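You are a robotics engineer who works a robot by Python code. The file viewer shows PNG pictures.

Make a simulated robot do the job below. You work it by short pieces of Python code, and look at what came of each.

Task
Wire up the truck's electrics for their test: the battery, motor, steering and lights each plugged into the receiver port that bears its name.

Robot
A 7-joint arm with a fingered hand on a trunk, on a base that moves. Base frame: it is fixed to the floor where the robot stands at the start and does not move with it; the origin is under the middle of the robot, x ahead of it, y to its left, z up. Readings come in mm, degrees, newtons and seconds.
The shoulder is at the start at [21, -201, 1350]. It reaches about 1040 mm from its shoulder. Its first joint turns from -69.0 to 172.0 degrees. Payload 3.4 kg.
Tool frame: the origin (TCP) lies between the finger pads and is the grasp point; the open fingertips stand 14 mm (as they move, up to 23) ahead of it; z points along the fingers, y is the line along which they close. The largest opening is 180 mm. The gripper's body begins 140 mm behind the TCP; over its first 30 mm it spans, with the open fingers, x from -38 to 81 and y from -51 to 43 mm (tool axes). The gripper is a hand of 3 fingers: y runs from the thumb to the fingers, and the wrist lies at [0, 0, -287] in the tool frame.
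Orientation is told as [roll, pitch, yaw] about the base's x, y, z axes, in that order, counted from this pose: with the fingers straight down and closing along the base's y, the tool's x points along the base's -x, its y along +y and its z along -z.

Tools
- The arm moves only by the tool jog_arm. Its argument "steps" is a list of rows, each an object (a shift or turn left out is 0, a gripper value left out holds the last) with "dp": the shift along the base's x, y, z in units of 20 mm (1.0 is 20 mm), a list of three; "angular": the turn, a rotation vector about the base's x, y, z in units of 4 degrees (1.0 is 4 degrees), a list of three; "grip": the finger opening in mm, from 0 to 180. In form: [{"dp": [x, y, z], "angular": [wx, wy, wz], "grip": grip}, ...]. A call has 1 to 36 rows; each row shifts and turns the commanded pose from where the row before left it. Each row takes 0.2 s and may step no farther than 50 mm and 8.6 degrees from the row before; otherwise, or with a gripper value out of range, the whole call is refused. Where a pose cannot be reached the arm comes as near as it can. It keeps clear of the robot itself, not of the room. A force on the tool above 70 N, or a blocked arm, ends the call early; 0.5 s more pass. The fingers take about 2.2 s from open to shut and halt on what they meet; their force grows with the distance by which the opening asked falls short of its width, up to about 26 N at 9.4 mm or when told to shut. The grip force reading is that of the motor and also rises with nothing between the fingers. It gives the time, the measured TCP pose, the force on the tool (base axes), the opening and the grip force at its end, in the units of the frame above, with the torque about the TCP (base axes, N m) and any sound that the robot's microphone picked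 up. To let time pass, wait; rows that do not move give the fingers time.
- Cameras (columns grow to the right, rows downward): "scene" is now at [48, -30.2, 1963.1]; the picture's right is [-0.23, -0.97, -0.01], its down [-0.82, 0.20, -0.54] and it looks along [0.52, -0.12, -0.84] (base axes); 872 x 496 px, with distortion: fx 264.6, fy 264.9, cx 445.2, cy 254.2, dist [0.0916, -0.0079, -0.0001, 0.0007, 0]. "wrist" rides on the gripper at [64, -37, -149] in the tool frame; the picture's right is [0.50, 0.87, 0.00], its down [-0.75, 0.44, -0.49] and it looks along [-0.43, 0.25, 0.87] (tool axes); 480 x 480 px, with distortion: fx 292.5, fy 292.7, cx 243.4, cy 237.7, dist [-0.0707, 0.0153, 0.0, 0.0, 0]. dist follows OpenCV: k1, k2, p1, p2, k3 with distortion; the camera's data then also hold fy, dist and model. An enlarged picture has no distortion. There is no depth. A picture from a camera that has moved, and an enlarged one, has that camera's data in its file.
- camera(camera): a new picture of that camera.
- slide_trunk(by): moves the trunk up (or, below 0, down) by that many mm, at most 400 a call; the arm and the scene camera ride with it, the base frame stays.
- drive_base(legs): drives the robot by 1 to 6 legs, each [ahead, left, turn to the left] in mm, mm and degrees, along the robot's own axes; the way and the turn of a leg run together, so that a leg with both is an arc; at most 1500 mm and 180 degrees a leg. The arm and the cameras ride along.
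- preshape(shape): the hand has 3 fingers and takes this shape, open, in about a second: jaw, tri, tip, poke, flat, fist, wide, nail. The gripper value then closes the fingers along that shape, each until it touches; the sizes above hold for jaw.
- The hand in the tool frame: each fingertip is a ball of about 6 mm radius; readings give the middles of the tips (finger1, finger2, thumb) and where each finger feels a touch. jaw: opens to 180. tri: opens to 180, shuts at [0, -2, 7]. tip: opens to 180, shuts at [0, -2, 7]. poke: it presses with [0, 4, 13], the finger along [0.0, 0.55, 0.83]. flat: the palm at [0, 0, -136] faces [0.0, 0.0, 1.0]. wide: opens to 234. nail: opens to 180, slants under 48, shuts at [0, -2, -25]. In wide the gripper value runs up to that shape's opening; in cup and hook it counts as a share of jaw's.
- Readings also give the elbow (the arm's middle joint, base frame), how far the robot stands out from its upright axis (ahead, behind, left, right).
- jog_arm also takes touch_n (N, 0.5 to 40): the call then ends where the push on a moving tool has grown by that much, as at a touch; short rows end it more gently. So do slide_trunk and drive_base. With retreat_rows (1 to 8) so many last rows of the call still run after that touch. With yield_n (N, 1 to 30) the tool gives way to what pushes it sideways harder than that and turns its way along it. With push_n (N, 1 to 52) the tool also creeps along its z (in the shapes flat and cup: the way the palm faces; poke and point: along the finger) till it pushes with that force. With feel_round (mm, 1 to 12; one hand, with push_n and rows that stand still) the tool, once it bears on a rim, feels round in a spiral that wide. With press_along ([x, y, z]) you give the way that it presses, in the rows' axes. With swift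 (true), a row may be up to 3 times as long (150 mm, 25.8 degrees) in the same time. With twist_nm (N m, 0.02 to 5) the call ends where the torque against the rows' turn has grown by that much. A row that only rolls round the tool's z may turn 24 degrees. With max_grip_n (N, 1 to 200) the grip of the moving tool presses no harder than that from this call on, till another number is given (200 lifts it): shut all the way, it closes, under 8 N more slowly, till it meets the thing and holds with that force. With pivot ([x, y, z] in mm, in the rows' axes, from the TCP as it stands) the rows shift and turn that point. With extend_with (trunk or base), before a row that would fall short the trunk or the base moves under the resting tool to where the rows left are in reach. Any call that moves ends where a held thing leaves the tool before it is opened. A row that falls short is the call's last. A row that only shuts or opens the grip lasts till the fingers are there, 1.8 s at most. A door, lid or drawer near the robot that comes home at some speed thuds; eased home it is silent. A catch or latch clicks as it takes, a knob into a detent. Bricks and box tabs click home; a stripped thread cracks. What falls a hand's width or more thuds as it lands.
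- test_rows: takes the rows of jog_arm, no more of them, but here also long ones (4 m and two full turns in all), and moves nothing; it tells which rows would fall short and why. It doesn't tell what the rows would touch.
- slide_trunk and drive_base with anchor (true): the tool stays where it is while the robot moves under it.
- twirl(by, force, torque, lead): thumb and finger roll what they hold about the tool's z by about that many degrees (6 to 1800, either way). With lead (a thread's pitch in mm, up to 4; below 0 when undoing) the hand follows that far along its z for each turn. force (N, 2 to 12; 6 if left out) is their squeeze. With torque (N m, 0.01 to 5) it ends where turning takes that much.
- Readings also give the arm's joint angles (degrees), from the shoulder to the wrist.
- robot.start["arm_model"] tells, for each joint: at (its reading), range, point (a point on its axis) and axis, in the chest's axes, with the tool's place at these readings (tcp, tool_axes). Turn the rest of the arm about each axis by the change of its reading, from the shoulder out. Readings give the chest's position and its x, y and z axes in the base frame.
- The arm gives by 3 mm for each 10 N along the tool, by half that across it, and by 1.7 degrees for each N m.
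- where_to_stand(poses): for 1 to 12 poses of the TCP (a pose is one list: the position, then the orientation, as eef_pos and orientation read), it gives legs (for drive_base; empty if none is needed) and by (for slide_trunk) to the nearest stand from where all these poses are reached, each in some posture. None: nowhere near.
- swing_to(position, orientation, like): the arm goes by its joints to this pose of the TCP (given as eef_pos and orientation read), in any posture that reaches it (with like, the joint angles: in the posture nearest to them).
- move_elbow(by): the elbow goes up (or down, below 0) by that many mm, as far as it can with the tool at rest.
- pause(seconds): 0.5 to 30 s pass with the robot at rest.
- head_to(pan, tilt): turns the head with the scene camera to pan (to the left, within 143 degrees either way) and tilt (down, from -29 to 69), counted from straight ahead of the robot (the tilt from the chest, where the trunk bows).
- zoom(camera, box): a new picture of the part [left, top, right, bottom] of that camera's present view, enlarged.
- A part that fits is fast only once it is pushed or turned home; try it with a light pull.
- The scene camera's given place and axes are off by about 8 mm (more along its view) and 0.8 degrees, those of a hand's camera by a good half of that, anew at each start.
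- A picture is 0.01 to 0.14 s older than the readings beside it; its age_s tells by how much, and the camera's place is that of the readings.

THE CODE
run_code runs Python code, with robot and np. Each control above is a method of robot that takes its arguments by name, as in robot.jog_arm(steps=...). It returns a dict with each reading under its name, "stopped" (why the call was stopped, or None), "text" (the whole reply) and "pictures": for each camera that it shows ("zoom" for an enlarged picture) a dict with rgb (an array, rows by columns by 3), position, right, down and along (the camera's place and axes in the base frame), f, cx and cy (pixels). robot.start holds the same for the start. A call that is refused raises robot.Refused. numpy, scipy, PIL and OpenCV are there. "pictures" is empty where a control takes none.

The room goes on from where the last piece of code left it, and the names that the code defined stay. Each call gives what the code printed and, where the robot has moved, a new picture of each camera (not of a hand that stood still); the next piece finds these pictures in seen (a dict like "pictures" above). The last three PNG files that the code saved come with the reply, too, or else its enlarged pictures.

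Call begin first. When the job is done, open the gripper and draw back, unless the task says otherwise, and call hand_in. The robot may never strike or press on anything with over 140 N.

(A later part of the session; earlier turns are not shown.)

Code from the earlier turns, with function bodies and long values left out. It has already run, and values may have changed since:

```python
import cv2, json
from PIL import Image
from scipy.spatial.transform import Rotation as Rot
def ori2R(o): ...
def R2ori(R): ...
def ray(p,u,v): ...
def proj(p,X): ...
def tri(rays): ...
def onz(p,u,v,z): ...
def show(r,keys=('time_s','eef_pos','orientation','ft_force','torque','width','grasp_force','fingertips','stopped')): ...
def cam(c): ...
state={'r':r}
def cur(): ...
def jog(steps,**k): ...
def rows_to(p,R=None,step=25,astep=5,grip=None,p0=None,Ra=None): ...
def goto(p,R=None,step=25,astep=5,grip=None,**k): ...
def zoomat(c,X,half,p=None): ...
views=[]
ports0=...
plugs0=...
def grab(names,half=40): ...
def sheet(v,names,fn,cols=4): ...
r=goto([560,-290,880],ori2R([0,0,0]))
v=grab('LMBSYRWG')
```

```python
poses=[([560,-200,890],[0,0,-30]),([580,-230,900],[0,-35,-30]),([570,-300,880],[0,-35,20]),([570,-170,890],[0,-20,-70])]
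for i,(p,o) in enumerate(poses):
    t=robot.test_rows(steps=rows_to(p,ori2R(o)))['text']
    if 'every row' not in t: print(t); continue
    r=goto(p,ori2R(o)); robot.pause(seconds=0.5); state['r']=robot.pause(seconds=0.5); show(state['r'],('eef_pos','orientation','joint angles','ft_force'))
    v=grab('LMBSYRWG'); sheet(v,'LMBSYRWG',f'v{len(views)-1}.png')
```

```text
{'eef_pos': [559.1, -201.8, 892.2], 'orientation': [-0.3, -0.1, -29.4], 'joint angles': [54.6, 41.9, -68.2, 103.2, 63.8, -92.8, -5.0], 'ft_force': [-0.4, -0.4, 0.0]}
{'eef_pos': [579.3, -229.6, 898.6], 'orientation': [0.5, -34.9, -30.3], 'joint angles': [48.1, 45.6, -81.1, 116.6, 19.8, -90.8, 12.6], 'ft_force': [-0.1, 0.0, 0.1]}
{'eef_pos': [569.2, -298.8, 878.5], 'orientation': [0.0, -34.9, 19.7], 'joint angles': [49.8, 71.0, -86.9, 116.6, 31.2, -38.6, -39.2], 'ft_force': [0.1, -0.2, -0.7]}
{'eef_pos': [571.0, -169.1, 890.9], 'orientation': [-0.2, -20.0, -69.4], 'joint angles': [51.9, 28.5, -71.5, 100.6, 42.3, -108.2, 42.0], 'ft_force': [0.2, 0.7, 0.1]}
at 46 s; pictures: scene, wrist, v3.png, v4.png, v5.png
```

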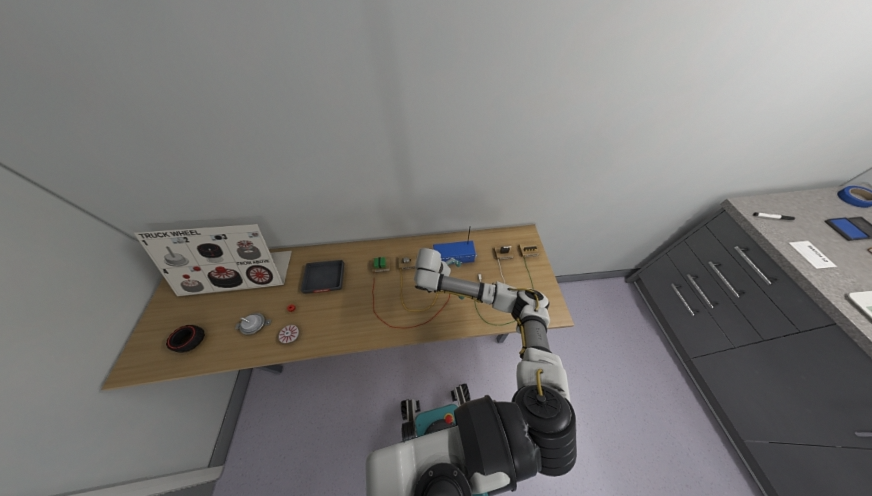

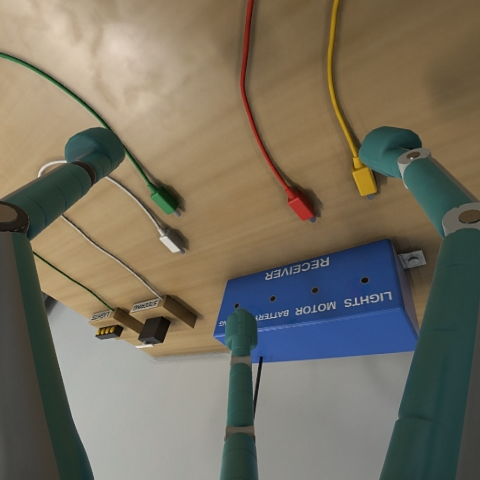

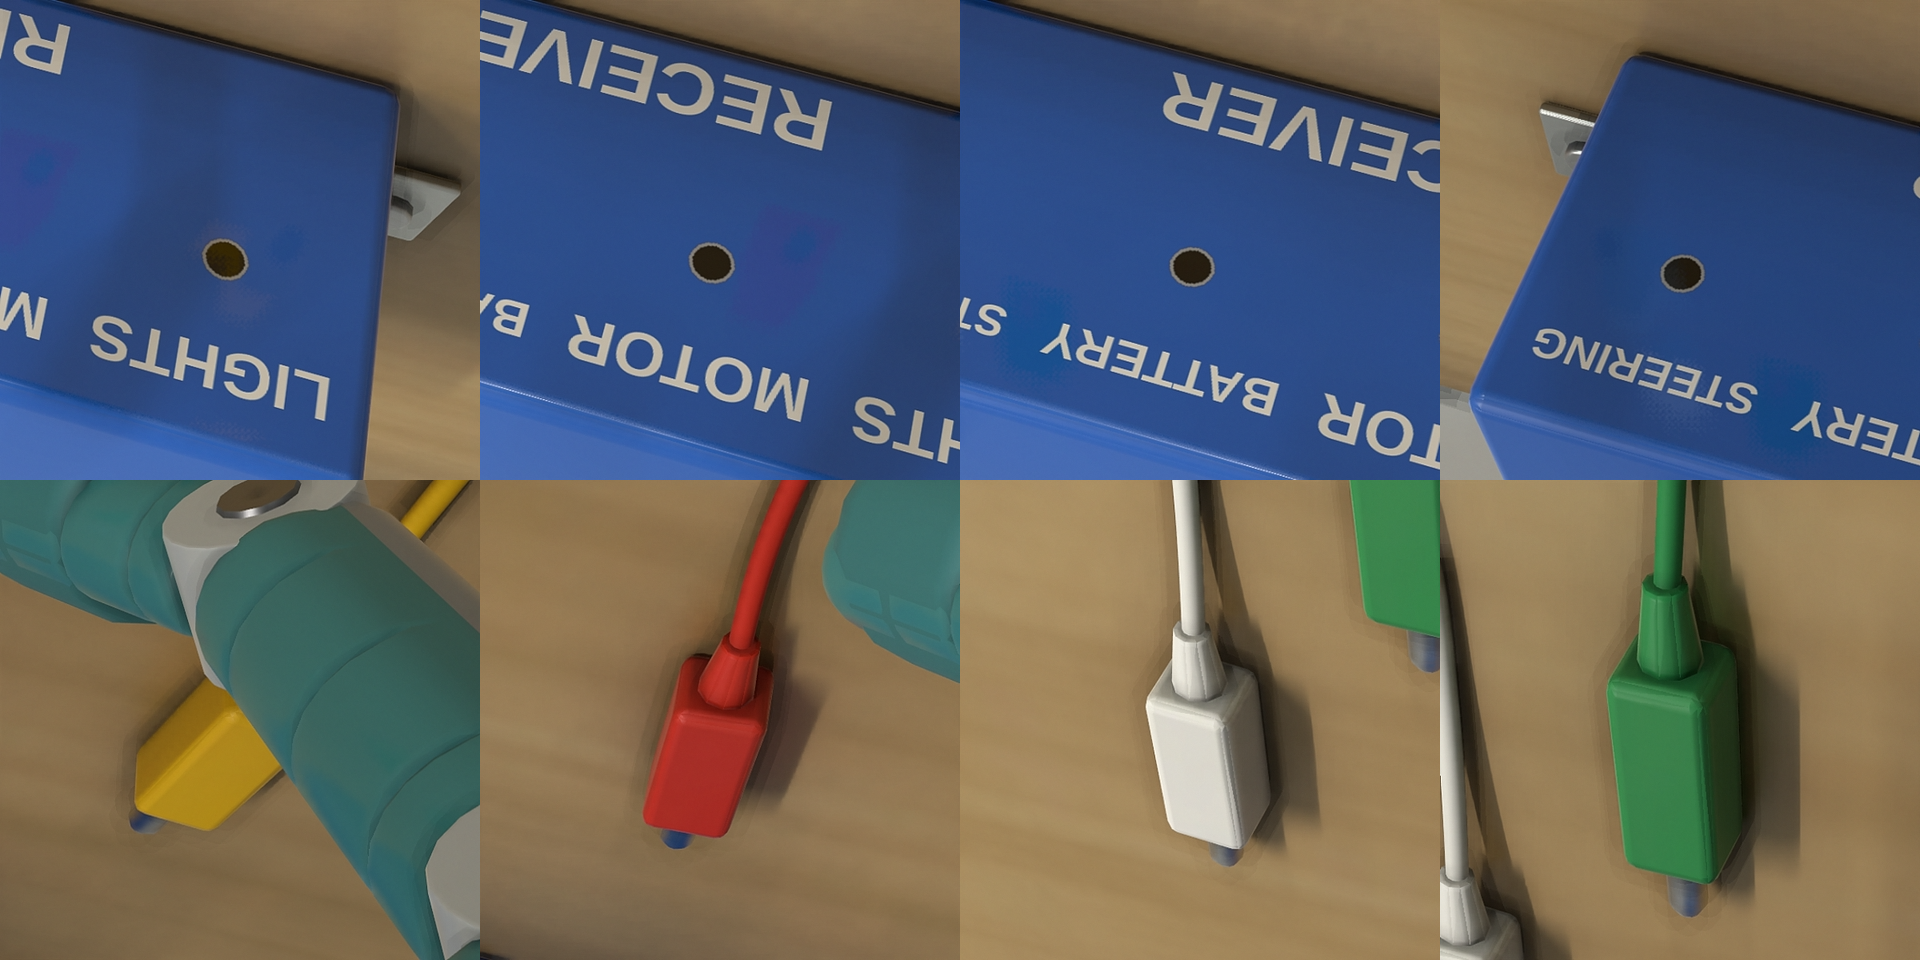

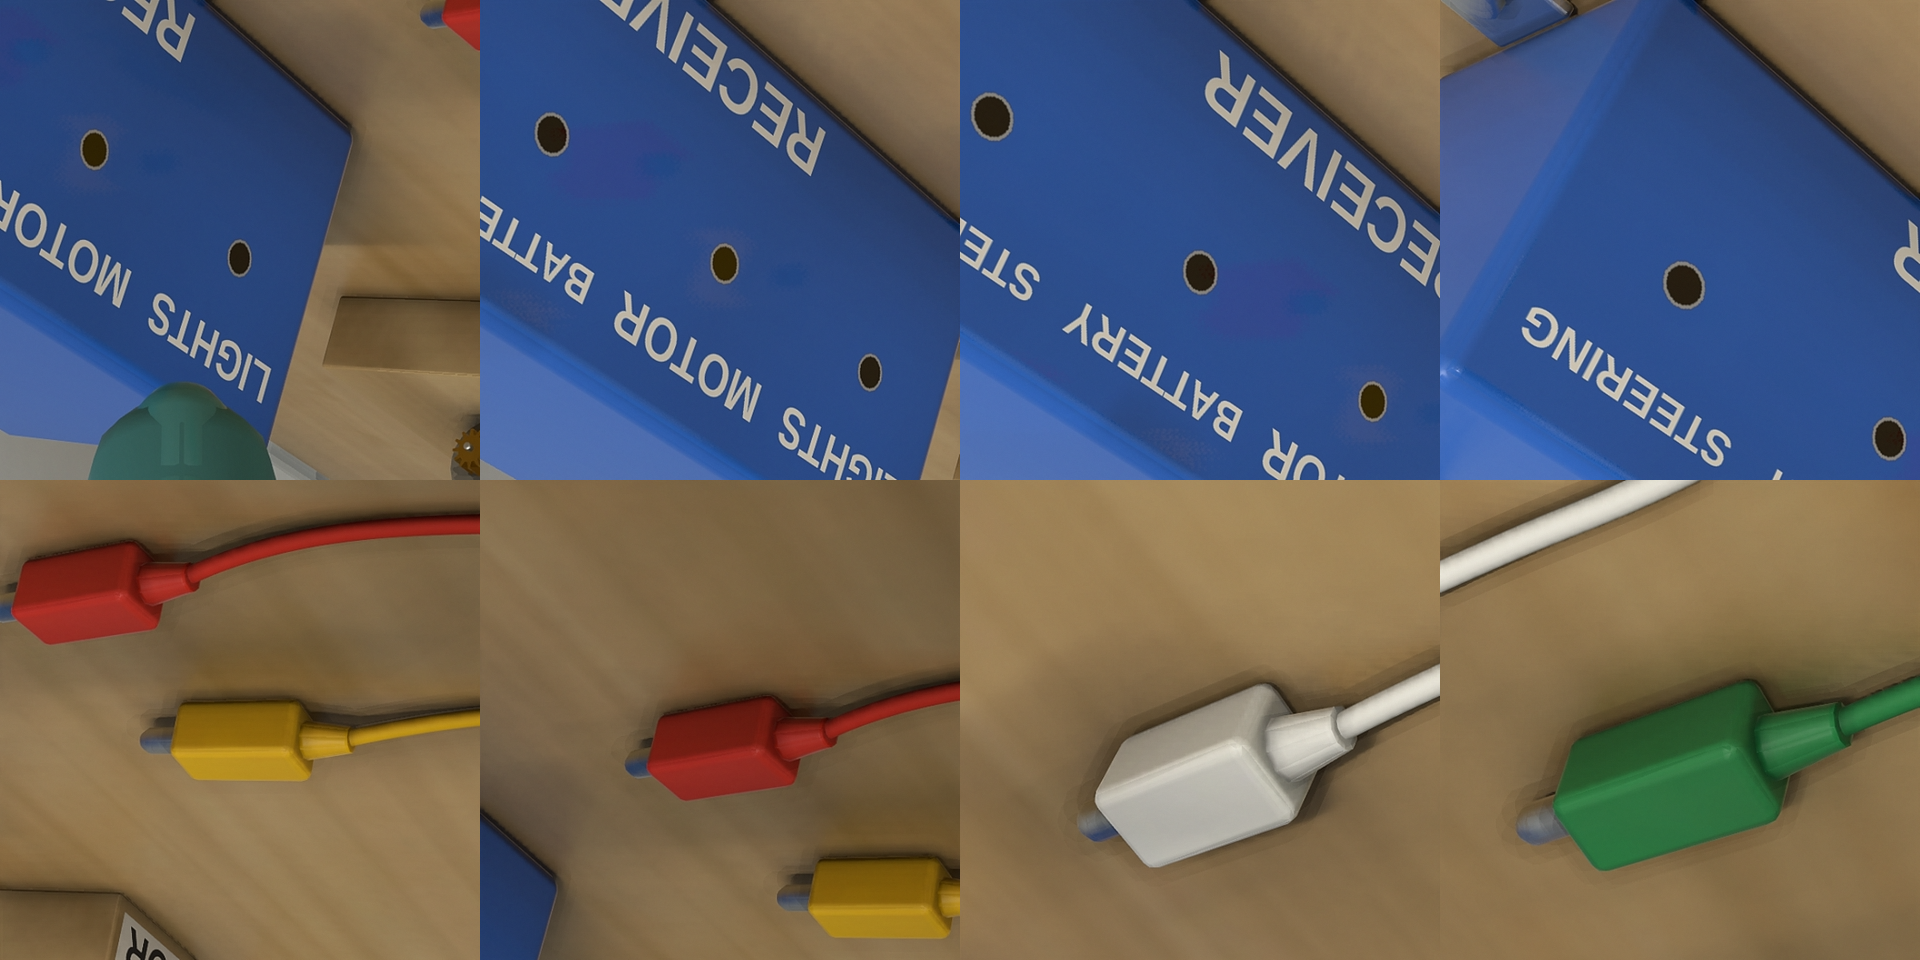

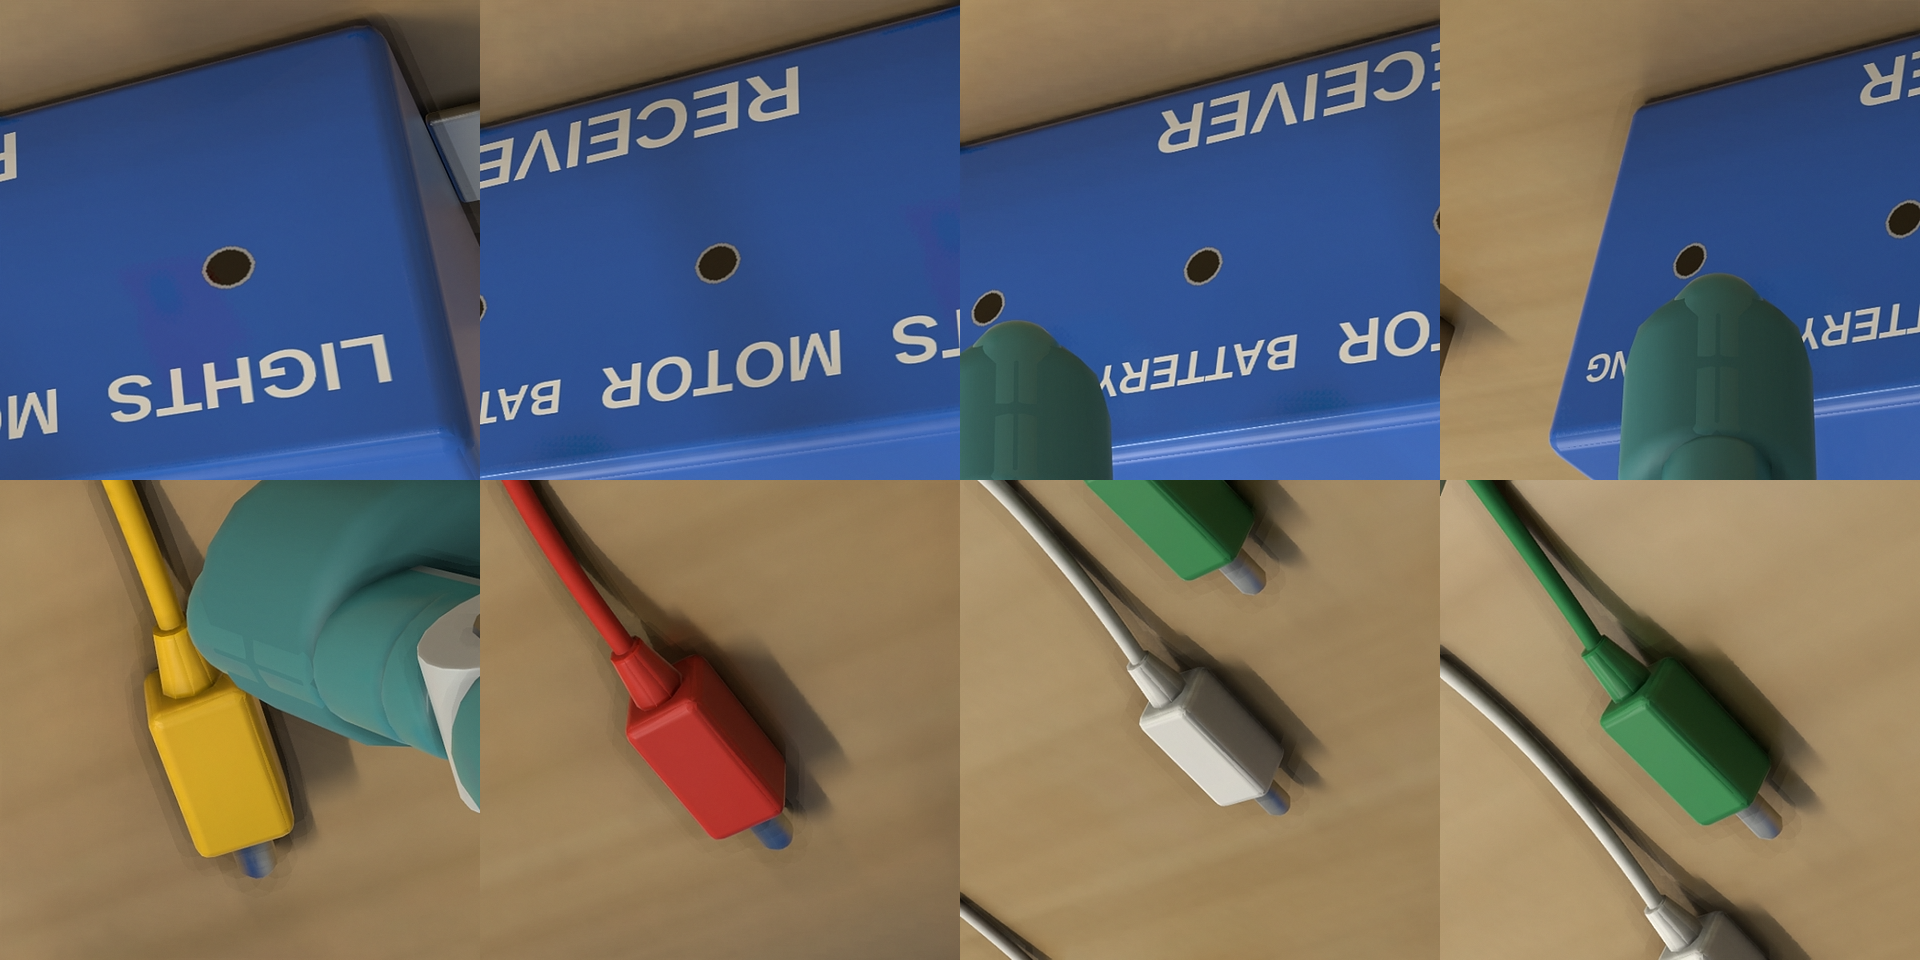

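```python
from scipy.optimize import least_squares
def findport(z,near=(240,255),rad=70):
    im=z['rgb'].astype(float)
    m=((im[...,2]<im[...,0]+25)).astype(np.uint8)
    n,lab,st,ce=cv2.connectedComponentsWithStats(m)
    best=None
    for i in range(1,n):
        if 300<st[i,4]<9000 and np.hypot(*(ce[i]-near))<rad:
            if im[lab==i].mean()<95:
                best=(ce[i],st[i,4])
    return best
obs=[]
for i,v in enumerate(views):
    for n in 'LMBS':
        if n in v:
            b=findport(v[n])
            if b is not None: obs.append((i,n,b[0])); 
print(len(obs))
def corr(p,x):
    Rc=np.stack([p['right'],p['down'],p['along']],1)
    U,_,Vt=np.linalg.svd(Rc); Rc=U@Vt
    R2=Rc@Rot.from_rotvec(x[3:6],degrees=True).as_matrix()
    q=dict(p); q['position']=np.array(p['position'])+Rc@x[:3]; q['right'],q['down'],q['along']=R2.T
    return q
def res(x):
    P=dict(zip('LMBS',x[6:].reshape(4,3)))
    o=[]
    for i,n,uv in obs:
        q=corr(views[i][n],x)
        d=np.linalg.norm(P[n]-q['position'])
        o+=list((proj(q,P[n])-uv)*d/q['f']/0.3)
    return np.r_[o,x[:3]/4,x[3:6]/0.5]
x0=np.r_[np.zeros(6),np.concatenate([ports0[n] for n in 'LMBS'])]
s=least_squares(res,x0); print(s.x[:6]); print(s.x[6:].reshape(4,3)); print((s.fun[:-6]*0.3).reshape(-1,2).T)
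print(np.sqrt(np.diag(np.linalg.inv(s.jac.T@s.jac))))
print(views[1]['L']['right'],views[1]['L']['position'].tolist(),views[1]['L']['right'].tolist())
```

```text
22
[ 0.94 -3.08 -5.59 -0.21 -0.3   0.17]
[[ 713.89 -156.69  843.21]
 [ 707.75 -204.8   843.64]
 [ 701.85 -252.89  843.51]
 [ 695.93 -300.82  843.6 ]]
[[ 0.34  0.26  0.18  0.1   0.52  0.6   0.72 -0.4  -0.41 -0.37  0.41  0.4   0.51  0.55 -0.45 -0.41 -0.46 -0.47 -0.61 -0.48 -0.32 -0.21]
 [ 0.26  0.11 -0.12 -0.32  0.26 -0.18 -0.31  0.67  0.57  0.56  0.33  0.67  0.72  0.89 -0.77 -0.41 -0.62 -0.61 -0.71 -0.37 -0.39 -0.27]]
[0.71 0.93 0.5  0.12 0.11 0.09 0.32 0.33 0.5  0.34 0.31 0.54 0.29 0.31 0.54 0.3  0.35 0.55]
[-0.5   0.86 -0.  ] [498.4, -328.1, 1029.0] [-0.5017, 0.865, -0.0002]
at 46 s; pictures: none, as the robot has not moved
```

```python
CAL=s.x[:6].copy(); PORT=dict(zip('LMBS',s.x[6:].reshape(4,3).copy()))
def cmask(rgb,n):
    h=cv2.cvtColor(cv2.GaussianBlur(rgb,(3,3),0),cv2.COLOR_RGB2HSV).astype(int); H,S,V=h[...,0],h[...,1],h[...,2]
    if n=='G': m=(H>45)&(H<78)&(S>90)
    if n=='R': m=((H<7)|(H>172))&(S>150)
    if n=='Y': m=(H>17)&(H<30)&(S>175)
    if n=='W': m=(S<55)&(V>85)&((H<40)|(S<15))
    m=cv2.morphologyEx(m.astype(np.uint8),cv2.MORPH_OPEN,np.ones((3,3),np.uint8))
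    return m,(H>=78)&(H<100)&(S>60)
def contour_rays(z,n,step=6,cal=True):
    m,teal=cmask(z['rgb'],n)
    k,lab,st,ce=cv2.connectedComponentsWithStats(m)
    if k<2: return None
    c=np.array(m.shape[::-1])/2
    sc=[st[i,4]/(1+(np.min(np.hypot(*(np.argwhere(lab==i)[:,::-1]-c).T))/30)**2) for i in range(1,k)]
    i=1+int(np.argmax(sc)); mm=(lab==i).astype(np.uint8)
    cs=max(cv2.findContours(mm,cv2.RETR_EXTERNAL,cv2.CHAIN_APPROX_NONE)[0],key=len)[::step,0,:]
    td=cv2.dilate(teal.astype(np.uint8),np.ones((11,11),np.uint8))
    cs=np.array([p for p in cs if not td[p[1],p[0]] and 3<p[0]<m.shape[1]-4 and 3<p[1]<m.shape[0]-4],float)
    q=corr(z,CAL) if cal else z
    D=np.array([ray(q,*p)[1] for p in cs])
    return q['position'],D,cs,q
def sdf(P,dim):
    L,W,H,rr,cl,c0,c1=dim
    d=np.abs(P)-np.array([L/2-rr,W/2-rr,H/2-rr])
    b=np.linalg.norm(np.maximum(d,0),axis=-1)+np.minimum(d.max(-1),0)-rr
    t=(-P[...,0]-L/2)
    rad=np.hypot(P[...,1],P[...,2])-(c0+(c1-c0)*np.clip(t/cl,0,1))
    ax=np.maximum(-t-2,t-cl)
    c=np.hypot(np.maximum(rad,0),np.maximum(ax,0))+np.minimum(np.maximum(rad,ax),0)
    return np.minimum(b,c)
TS=np.linspace(-28,28,113)
def raysd(o,D,c,Rp,dim):
    t0=D@(c-o); P=o+D[:,None,:]*(t0[:,None]+TS[None,:])[...,None]
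    Pl=(P-c)@Rp; s_=sdf(Pl,dim); j=s_.argmin(1)
    return s_[np.arange(len(D)),j],Pl[np.arange(len(D)),j]
data={n:[(i,contour_rays(v[n],n)) for i,v in enumerate(views) if n in v and not(n=='Y' and i in(3,5))] for n in 'YRWG'}
dim=np.array([26,13,14,1.5,10,4.3,2.8])
px={n:np.r_[plugs0[n],y] for n,y in zip('YRWG',[-8,-2,-2,0])}
def Rz(a): return Rot.from_euler('z',a,degrees=True).as_matrix()
for it in range(3):
    keep={}
    for n in 'YRWG':
        for i,(o,D,cs,q) in data[n]:
            s_,Pl=raysd(o,D,px[n][:3],Rz(px[n][3]),dim); keep[n,i]=(np.abs(s_)<[7,2.5,1.5][it])&(Pl[:,0]>-dim[0]/2-dim[4]+1.5)
    def f(x):
        dm=x[16:].copy(); out=[]
        for k,n in enumerate('YRWG'):
            for i,(o,D,cs,q) in data[n]:
                out.append(raysd(o,D[keep[n,i]],x[4*k:4*k+3],Rz(x[4*k+3]),dm)[0])
        return np.r_[np.concatenate(out),(dm[3:]-[1.5,10,4.3,2.8])*1.0]
    s2=least_squares(f,np.r_[np.concatenate([px[n] for n in 'YRWG']),dim],loss='soft_l1',f_scale=0.4,diff_step=None,max_nfev=25)
    px=dict(zip('YRWG',s2.x[:16].reshape(4,4))); dim=s2.x[16:]
    print(px,dim,np.std(s2.fun))
```

```text
{'Y': array([ 638.25, -119.01,  805.4 ,  -10.2 ]), 'R': array([ 636.4 , -176.24,  804.62,   -1.28]), 'W': array([ 602.15, -327.84,  807.09,  -12.76]), 'G': array([ 558.81, -284.33,  805.6 ,   -7.94])} [24.8  12.1  11.23 -3.89 10.2   3.16  2.76] 0.8005659460926533
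{'Y': array([ 638.32, -119.02,  805.45,   -9.74]), 'R': array([ 636.41, -176.23,  804.59,   -1.2 ]), 'W': array([ 602.13, -327.73,  806.85,  -12.29]), 'G': array([ 558.83, -284.31,  805.57,   -7.95])} [24.77 12.15 11.25 -2.27  7.9   3.03  3.01] 0.6372022057361231
{'Y': array([ 638.29, -119.04,  805.5 ,   -9.62]), 'R': array([ 636.42, -176.22,  804.53,   -1.26]), 'W': array([ 602.17, -327.5 ,  806.25,  -11.46]), 'G': array([ 558.88, -284.33,  805.48,   -7.86])} [24.79 12.24 11.33 -1.26  9.77  3.14  2.78] 0.5148385611523537
at 46 s; pictures: none, as the robot has not moved
```

```python
def drawbox(q,c,Rp,dim,pts=None,pin=10):
    im=np.ascontiguousarray(q['rgb'].copy()); L,W,H=dim[:3]
    C=np.array([[a*L/2,b*W/2,d*H/2] for a in(-1,1) for b in(-1,1) for d in(-1,1)])
    U=proj(q,C@Rp.T+c)
    for i in range(8):
        for j in range(i):
            if bin(i^j).count('1')==1: cv2.line(im,tuple(np.round(U[i]).astype(int).tolist()),tuple(np.round(U[j]).astype(int).tolist()),(255,0,255),1,cv2.LINE_AA)
    A=proj(q,np.array([[-L/2-10,0,0],[L/2,0,0],[L/2+pin,0,0]])@Rp.T+c)
    for a in A: cv2.circle(im,tuple(np.round(a).astype(int).tolist()),2,(0,255,255),-1)
    if pts is not None:
        for a in pts: cv2.circle(im,tuple(np.round(a).astype(int).tolist()),1,(0,0,255),-1)
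    return im
def tile(ims,fn,cols=3):
    ims=list(ims)
    while len(ims)%cols: ims.append(np.zeros_like(ims[0]))
    Image.fromarray(np.vstack([np.hstack(ims[i:i+cols]) for i in range(0,len(ims),cols)])).save(fn)
for n in 'GR':
    tile([drawbox(q,px[n][:3],Rz(px[n][3]),dim,cs) for i,(o,D,cs,q) in data[n]],f'fit{n}.png')
```

```text
at 46 s; pictures: fitG.png, fitR.png
```

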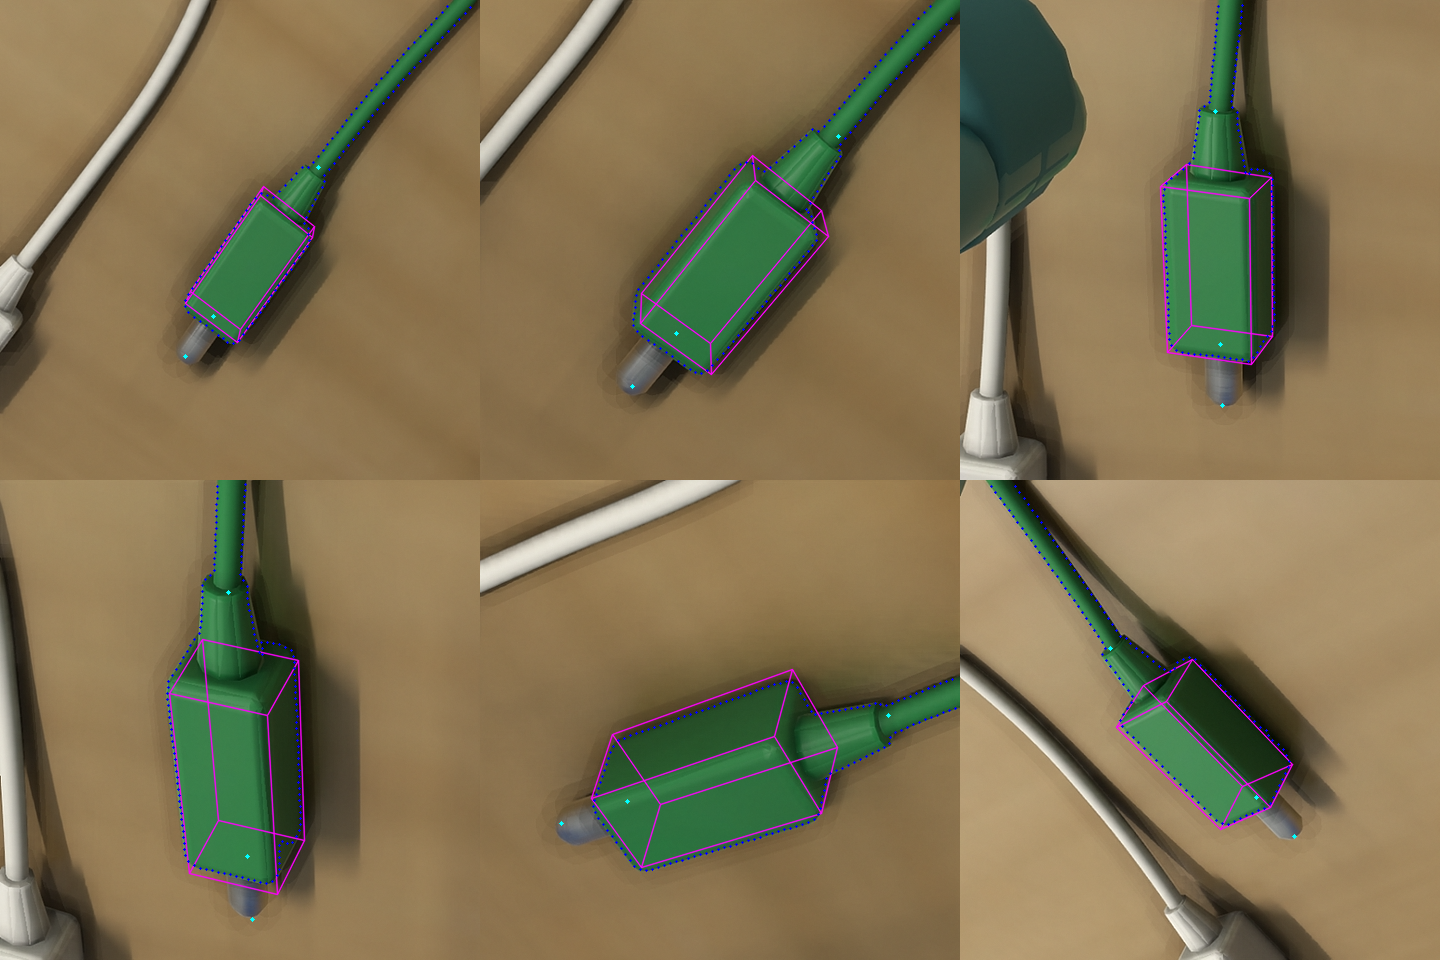

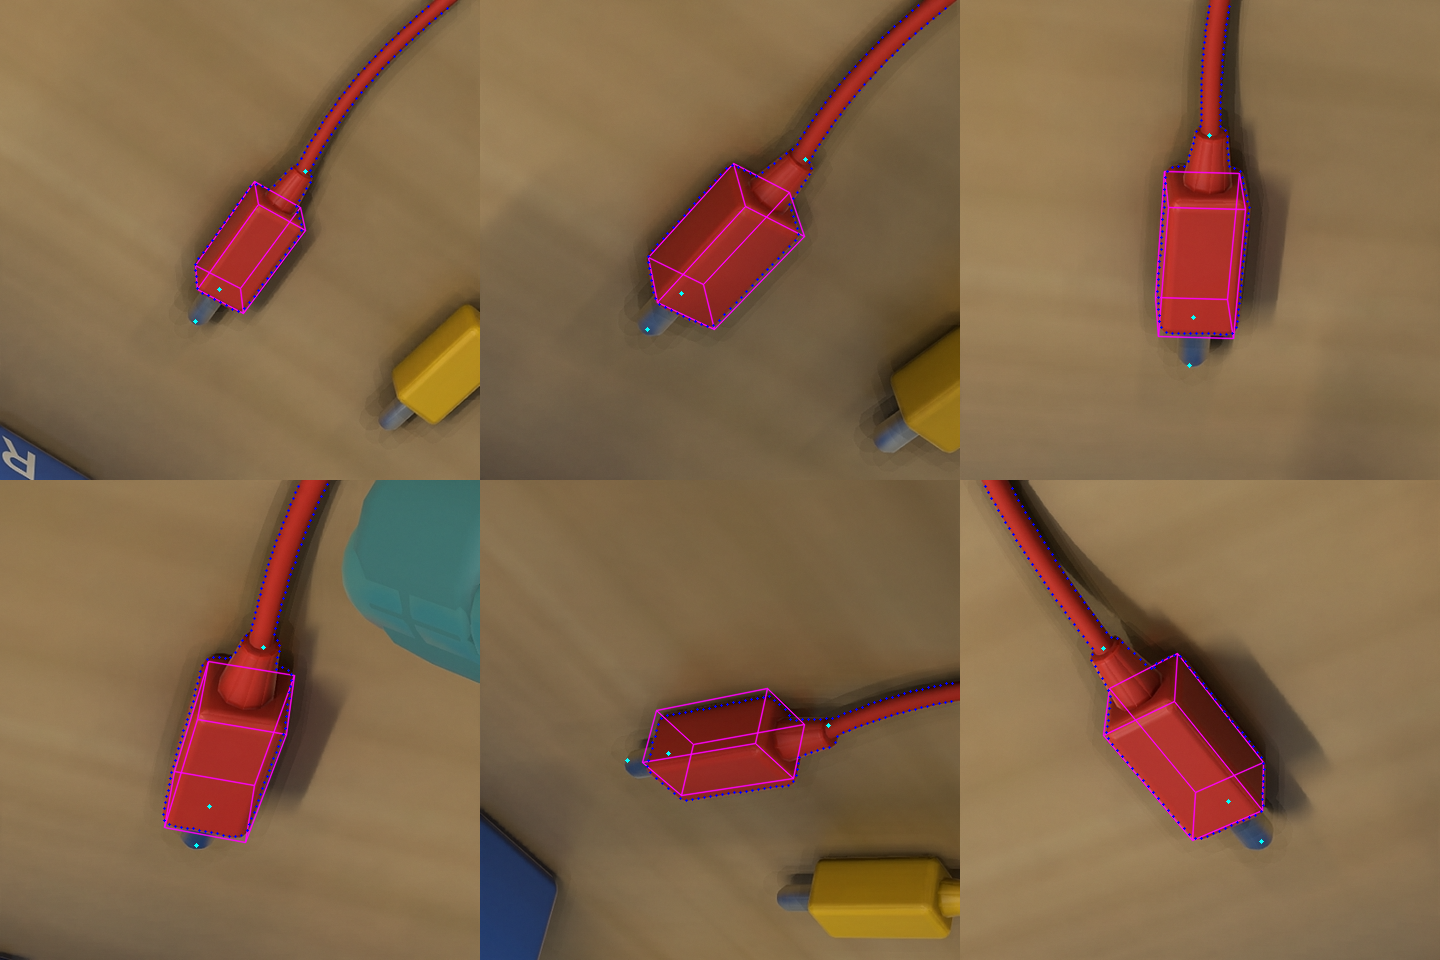

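```python
r=goto([520,-230,950],ori2R([0,0,0]),grip=16)
r=jog([{'grip':16}]*4); show(r)
p=cam('wrist')
z1=robot.zoom(camera='wrist',box=[235,130,415,310])['pictures']['zoom']
c,Rc=cur()
def totool(q):
    q=dict(q); c,Rc=cur()
    q['position']=Rc.T@(q['position']-c)
    for k in('right','down','along'): q[k]=Rc.T@q[k]
    return q
q=totool(corr(z1,CAL)); print(q['position'],totool(z1)['position'])
im=np.ascontiguousarray(cv2.resize(z1['rgb'],None,fx=2,fy=2,interpolation=cv2.INTER_CUBIC))
e=np.array([0.866,0.5,0])
for rr in range(0,71,10):
    for zz in range(-63,18,10):
        u=proj(q,e*rr+[0,0,zz])*2+0.5
        if 0<u[0]<960 and 0<u[1]<960:
            cv2.circle(im,(int(u[0]),int(u[1])),2,(255,0,0),-1); cv2.putText(im,f'{rr},{zz}',(int(u[0])+3,int(u[1])),0,0.35,(255,255,0),1)
for t in r['fingertips']:
    u=proj(q,np.array(t))*2; cv2.circle(im,(int(u[0]),int(u[1])),int(2*6*q['f']/np.linalg.norm(t-q['position'])),(255,0,255),1)
Image.fromarray(im).save('finger.png')
```

```text
{'time_s': 50.0, 'eef_pos': [519.4, -232.5, 952.0], 'orientation': [0.2, -0.2, -0.2], 'ft_force': [0.4, -1.0, 0.0], 'torque': [-0.03, -0.02, -0.01], 'width': 16.4, 'grasp_force': 0.0, 'fingertips': [[13.1, 7.2, 7.0], [-13.1, 7.0, 8.3], [0.4, -14.3, 7.0]], 'stopped': None}
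[  68.43  -37.52 -150.9 ] [  63.26  -35.61 -147.55]
at 50 s; pictures: scene, wrist, finger.png
```

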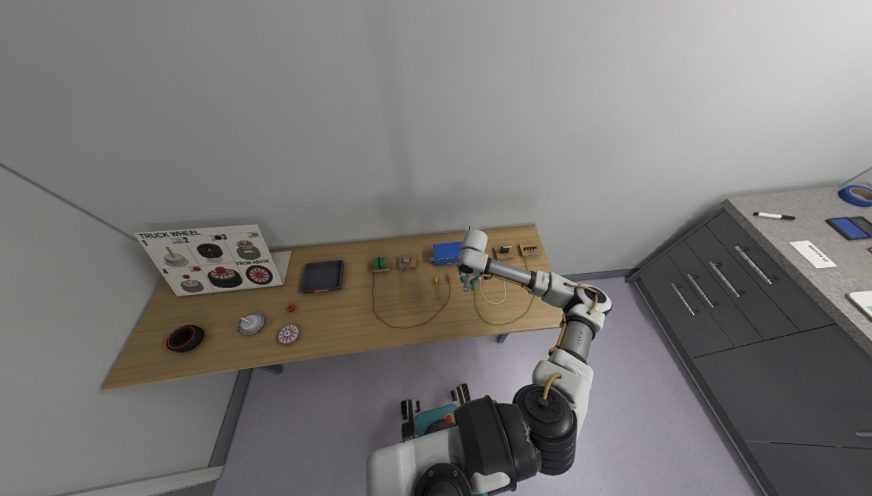

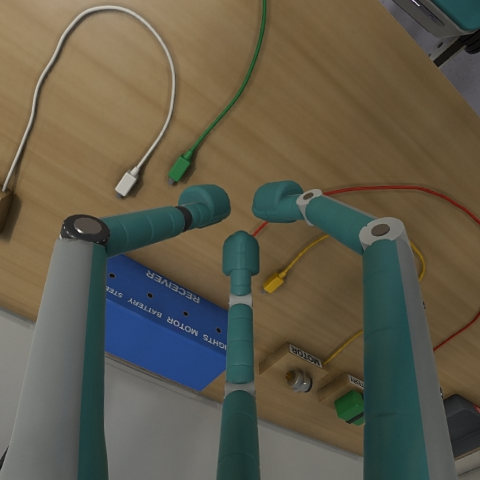

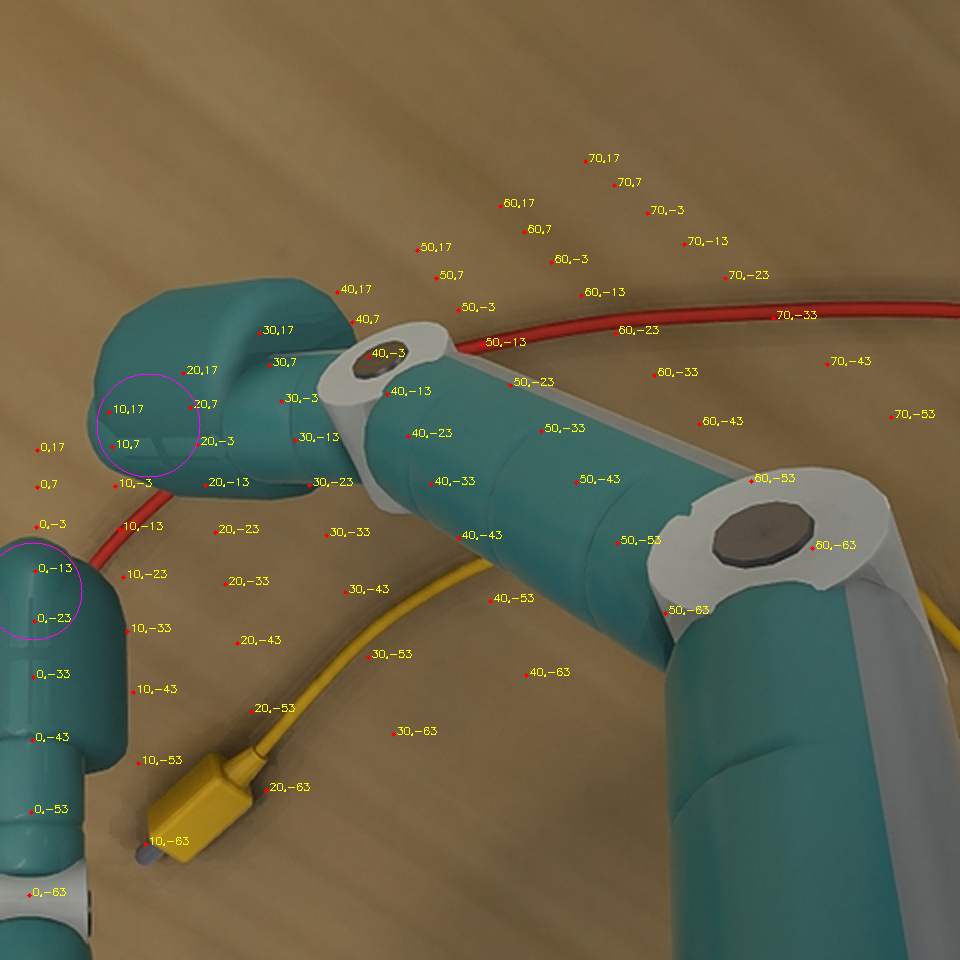

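```python
def Rgrasp(yaw,th=50):
    t=np.radians(th)
    return Rz(yaw)@np.array([[0,-1,0],[-np.cos(t),0,-np.sin(t)],[np.sin(t),0,-np.cos(t)]]).T
RY=Rgrasp(px['Y'][3]); print(R2ori(RY))
tY=px['Y'][:3]+Rz(px['Y'][3])@np.array([-7.9,0,11.8])
rows=rows_to(tY+[-20,0,70],RY)
t=robot.test_rows(steps=rows+[{'dp':[1,0,-3.5]}]); print(t['text'])
if 'every row' in t['text']:
    r=goto(tY+[-20,0,70],RY,grip=30); print(r['text'])
    L=[]
    for k in range(10):
        sg=1 if k%2==0 else -1
        r=jog([{'dp':[0.1*sg,0,0]}]); L.append(np.r_[np.array(r['eef_pos'])-[2*(k%2==0),0,0],r['orientation']])
    print(np.array(L)); print(np.std(L,0))
```

```text
[-50.     0.    80.38]
every row is in reach
fingertips at the last pose, as now bent (base frame): [[630.0, -131.0, 806.0], [635.0, -106.0, 805.0], [645.0, -121.0, 822.0]]
time_s: 54.3
eef_pos: [610.4, -117.8, 885.4]
orientation: [-50.0, 0.2, 80.2]
ft_force: [0.3, -0.1, 0.6]
torque: [-0.01, 0.0, 0.01]
width: 30.5
grasp_force: 0.0
shape: jaw
fingertips: [[18.3, 10.9, 6.3], [-17.4, 11.6, 7.7], [1.2, -21.0, 7.6]]
joint angles: [59.5, 37.3, -107.5, 110.7, 0.6, -79.9, -70.2]
elbow: [294.4, -410.4, 1177.1]
joints allow a turn about the tool's z of: [290.0, -130.0]
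trunk travel left (down, up): [-455.0, 87.0]
robot x, y, heading: [-2.6, 0.0, 0.2]
stands out: [639.0, 256.0, 240.0, 490.0]
chest position: [4.5, -4.8, 1350.4]
chest axes: [[1.0, 0.0, -0.0066], [0.0, 1.0, 0.0036], [0.0066, -0.0036, 1.0]]
head pan, tilt: [-13.6, 57.3]
[[ 611.6 -117.5  885.2  -50.     0.2   80.2]
 [ 612.8 -117.8  885.6  -50.     0.1   80.2]
 [ 610.3 -118.8  885.6  -50.     0.2   80.2]
 [ 611.4 -118.1  885.8  -50.     0.1   80.2]
 [ 610.6 -118.3  885.8  -50.     0.2   80.2]
 [ 611.  -117.   885.5  -50.     0.1   80.2]
 [ 611.7 -119.1  885.9  -50.     0.2   80.2]
 [ 611.8 -118.6  886.3  -50.     0.1   80.2]
 [ 611.2 -117.6  886.3  -50.     0.2   80.2]
 [ 611.9 -117.2  886.8  -50.     0.1   80.2]]
[0.67 0.66 0.44 0.   0.05 0.  ]
at 60 s; pictures: scene, wrist
```

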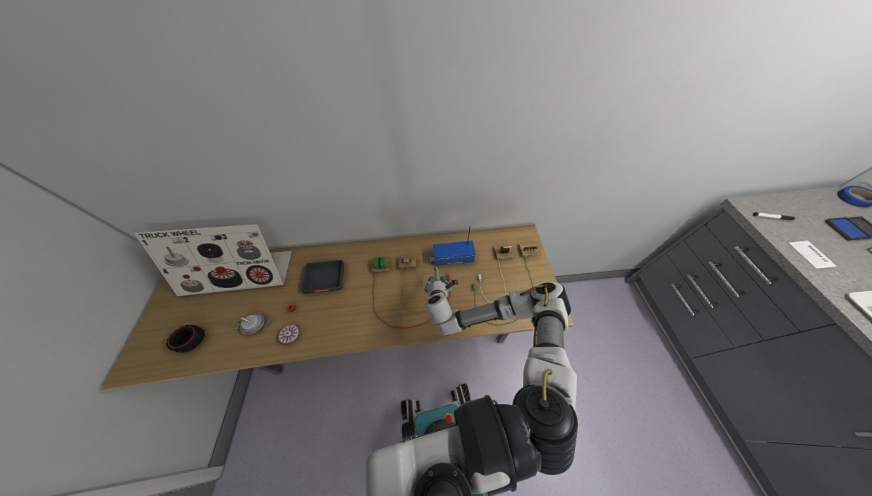

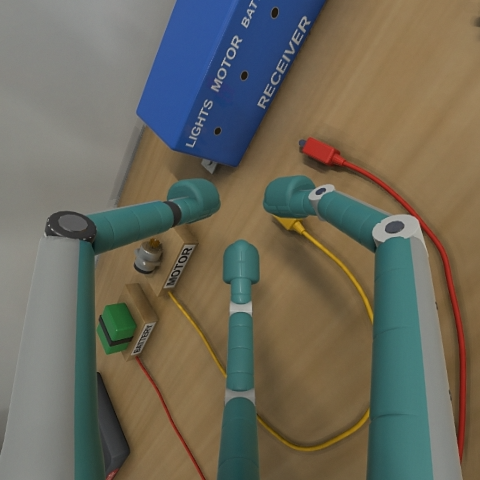

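```python
A=[];B=[]
for v in views:
    c,Rc=v['pose']; p=v['full']
    A.append(Rc.T@(p['position']-c)); B.append(Rc.T@np.stack([p['right'],p['down'],p['along']],1))
print(np.array(A)); 
CP=np.mean(A[1:],0); CR=Rot.from_matrix(np.array(B)).mean().as_matrix(); print(CP,CR.round(4).tolist())
def tcam(z):
    q=dict(z); q['position']=CP.copy(); q['right'],q['down'],q['along']=CR.T; return q
def tz(half=40,at=(0,0,12)):
    p=cam('wrist'); u,v=proj(corr(tcam(p),CAL),np.array(at,float))
    return robot.zoom(camera='wrist',box=[int(u-half),int(v-half),int(u-half)+2*half,int(v-half)+2*half])['pictures']['zoom']
r=goto(tY+[0,0,14],RY,step=10,grip=28); show(r)
z=tz(50); 
o,D,cs,q=contour_rays(z,'Y')
Image.fromarray(np.hstack([z['rgb'],drawbox(q,px['Y'][:3],Rz(px['Y'][3]),dim,cs)])).save('a.png')
```

```text
[[  63.8   -36.71 -148.39]
 [  63.27  -38.11 -149.61]
 [  63.51  -36.71 -148.72]
 [  63.39  -38.14 -147.95]
 [  63.71  -36.95 -148.82]
 [  62.81  -35.6  -149.48]]
[  63.34  -37.1  -148.92] [[0.5006, -0.7535, -0.4262], [0.8657, 0.4357, 0.2466], [-0.0001, -0.4924, 0.8704]]
{'time_s': 61.9, 'eef_pos': [628.8, -119.8, 832.1], 'orientation': [-49.9, -0.3, 80.6], 'ft_force': [0.1, 0.1, 0.2], 'torque': [0.0, 0.01, -0.04], 'width': 28.2, 'grasp_force': 0.1, 'fingertips': [[17.2, 9.6, 6.7], [-16.6, 10.4, 6.5], [0.2, -19.9, 7.5]], 'stopped': None}
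at 62 s; pictures: scene, wrist, a.png
```

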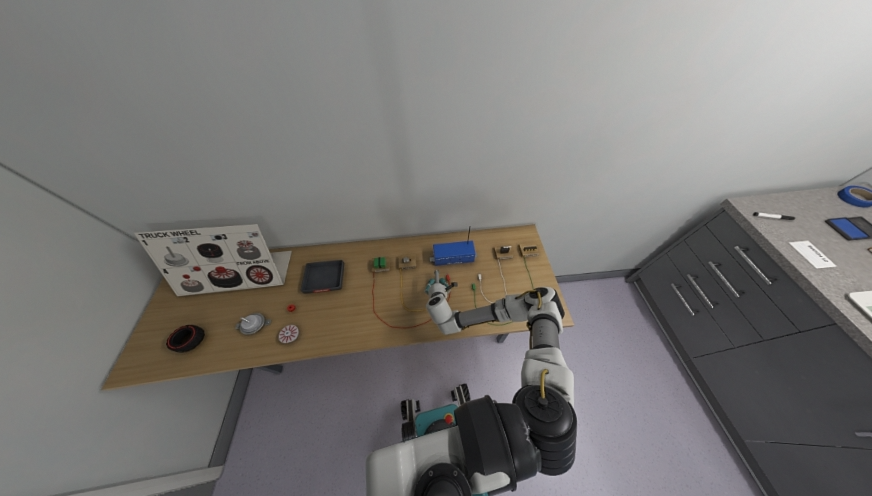

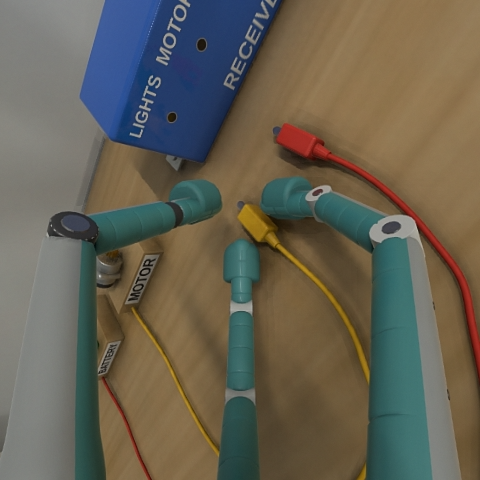

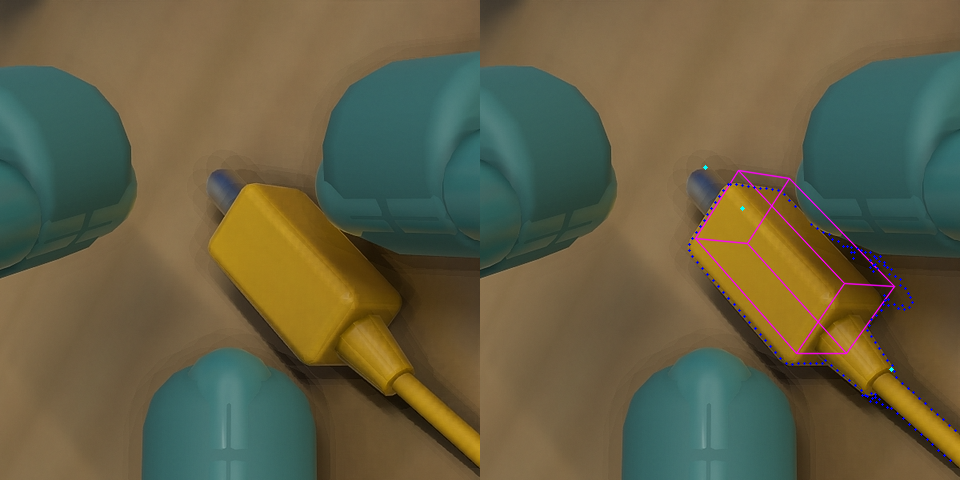

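```python
def mv(d,n=1,w=(0,0,0),grip=None,**k):
    row={'dp':(np.array(d,float)/n/20).tolist(),'angular':(np.array(w,float)/n/4).tolist()}
    if grip is not None: row['grip']=grip
    return jog([dict(row) for _ in range(n)],**k)
r=mv([1.5,3,-6],2,grip=24); show(r)
r=mv([0,0,-12],20,touch_n=2.5); print(r['text'])
z=tz(50); Image.fromarray(z['rgb']).save('a.png')
```

```text
{'time_s': 62.9, 'eef_pos': [629.7, -115.4, 825.0], 'orientation': [-50.0, -0.4, 80.6], 'ft_force': [-0.5, -0.4, 1.2], 'torque': [0.02, -0.03, 0.0], 'width': 23.7, 'grasp_force': 0.1, 'fingertips': [[16.1, 8.7, 7.0], [-15.1, 8.9, 7.1], [0.6, -18.2, 7.5]], 'stopped': None}
time_s: 66.4
eef_pos: [632.0, -115.2, 818.5]
orientation: [-50.0, -0.4, 80.6]
ft_force: [-0.2, 0.3, 1.9]
torque: [0.0, -0.04, 0.0]
width: 24.7
grasp_force: 0.0
shape: jaw
fingertips: [[16.0, 8.2, 7.0], [-15.1, 8.9, 7.1], [0.6, -18.2, 7.5]]
touch: [[13.2, 10.6, 14.4], [-13.2, 11.7, 14.1], -]
joint angles: [55.6, 33.4, -108.9, 98.0, -3.1, -71.4, -66.6]
elbow: [294.8, -387.9, 1150.1]
joints allow a turn about the tool's z of: [290.0, -130.0]
trunk travel left (down, up): [-456.0, 87.0]
robot x, y, heading: [-2.6, 0.0, 0.2]
stands out: [657.0, 256.0, 240.0, 471.0]
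chest position: [4.1, -4.5, 1350.2]
chest axes: [[1.0, 0.0, -0.0063], [0.0, 1.0, 0.0034], [0.0063, -0.0034, 1.0]]
head pan, tilt: [-13.6, 57.3]
stopped in row 15: the force on the tool changed by as much as was asked; the commanded pose now lies on the row's line, as far along as the tool got
at 66 s; pictures: scene, wrist, a.png
```

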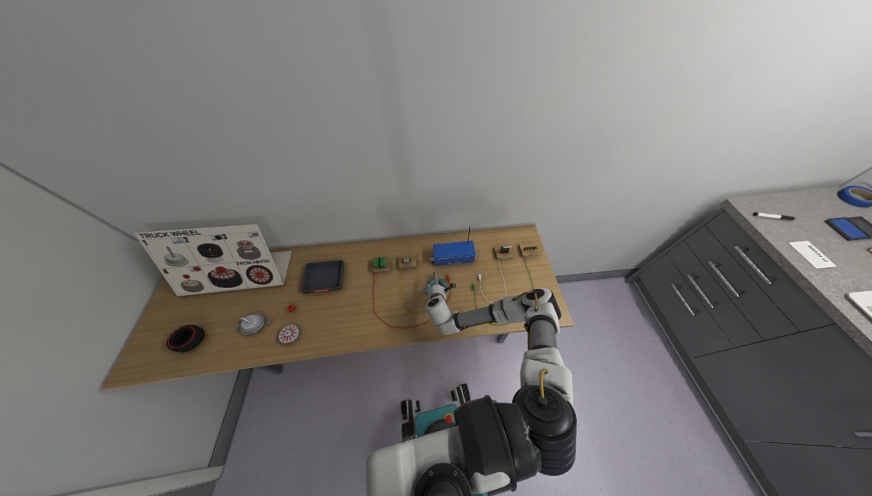

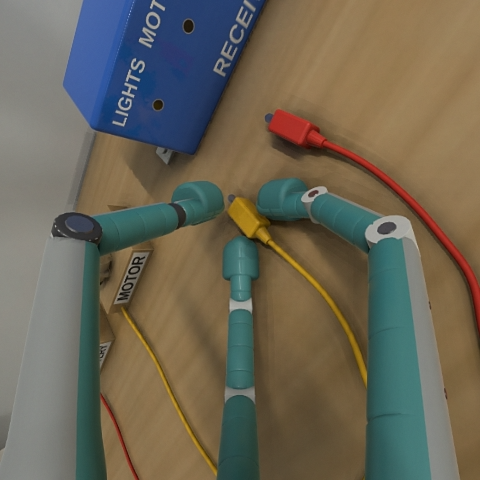

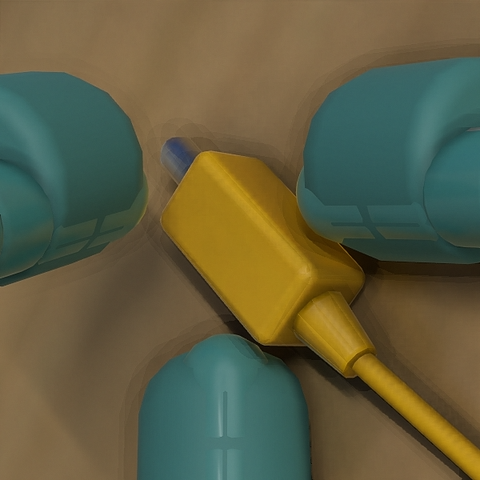

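```python
h=cv2.cvtColor(z['rgb'],cv2.COLOR_RGB2HSV)
for uv in [(230,260),(270,200),(340,270),(370,280),(375,300),(240,320),(200,280),(300,350),(420,420),(330,335)]: print(uv,h[uv[1],uv[0]],z['rgb'][uv[1],uv[0]])
# dims with per-view shifts
items=[(n,i,d) for n in 'RG' for i,d in data[n]]
dm=np.array([25.5,12.5,12.5,1.3,10,4,2.7]); sh=np.zeros((len(items),2)); yaw={n:px[n][3] for n in 'RG'}
for it in range(3):
    kp=[]
    for k,(n,i,(o,D,cs,q)) in enumerate(items):
        s_,Pl=raysd(o,D,px[n][:3]+sh[k,0]*q['right']+sh[k,1]*q['down'],Rz(yaw[n]),dm); kp.append((np.abs(s_)<[2.5,1,0.7][it])&(Pl[:,0]>-dm[0]/2-dm[4]+1.5))
    def f(x):
        return np.concatenate([raysd(o,D[kp[k]],px[n][:3]+x[9+2*k]*q['right']+x[10+2*k]*q['down'],Rz(x[7+(n=='G')]),x[:7])[0] for k,(n,i,(o,D,cs,q)) in enumerate(items)]+[[(x[4]-10)]])
    s3=least_squares(f,np.r_[dm,yaw['R'],yaw['G'],sh.ravel()],loss='soft_l1',f_scale=0.15,max_nfev=20)
    dm=s3.x[:7]; yaw={'R':s3.x[7],'G':s3.x[8]}; sh=s3.x[9:].reshape(-1,2); print(dm,yaw,np.std(s3.fun))
```

```text
(230, 260) [ 22 215 164] [164 127  26]
(270, 200) [ 20 217 128] [128  92  19]
(340, 270) [ 21 232 109] [109  78  10]
(370, 280) [ 18 179  47] [47 34 14]
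(375, 300) [ 18 154  83] [83 63 33]
(240, 320) [ 21 168 112] [112  90  38]
(200, 280) [ 18 104  59] [59 49 35]
(300, 350) [ 19 170  21] [21 16  7]
(420, 420) [ 22 226 176] [176 135  20]
(330, 335) [ 22 207 179] [179 140  34]
[25.55 12.6  12.55  1.62  9.45  3.68  2.37] {'R': np.float64(-1.1975265362200822), 'G': np.float64(-7.775178557234816)} 0.1384279803111555
[25.59 12.61 12.57  1.65 10.    3.69  2.28] {'R': np.float64(-1.17825296920191), 'G': np.float64(-7.757471070339892)} 0.1069453921622875
[25.59 12.61 12.57  1.65 10.    3.67  2.3 ] {'R': np.float64(-1.1904546000688918), 'G': np.float64(-7.772191872359457)} 0.10448041294643948
at 66 s; pictures: none, as the robot has not moved
```

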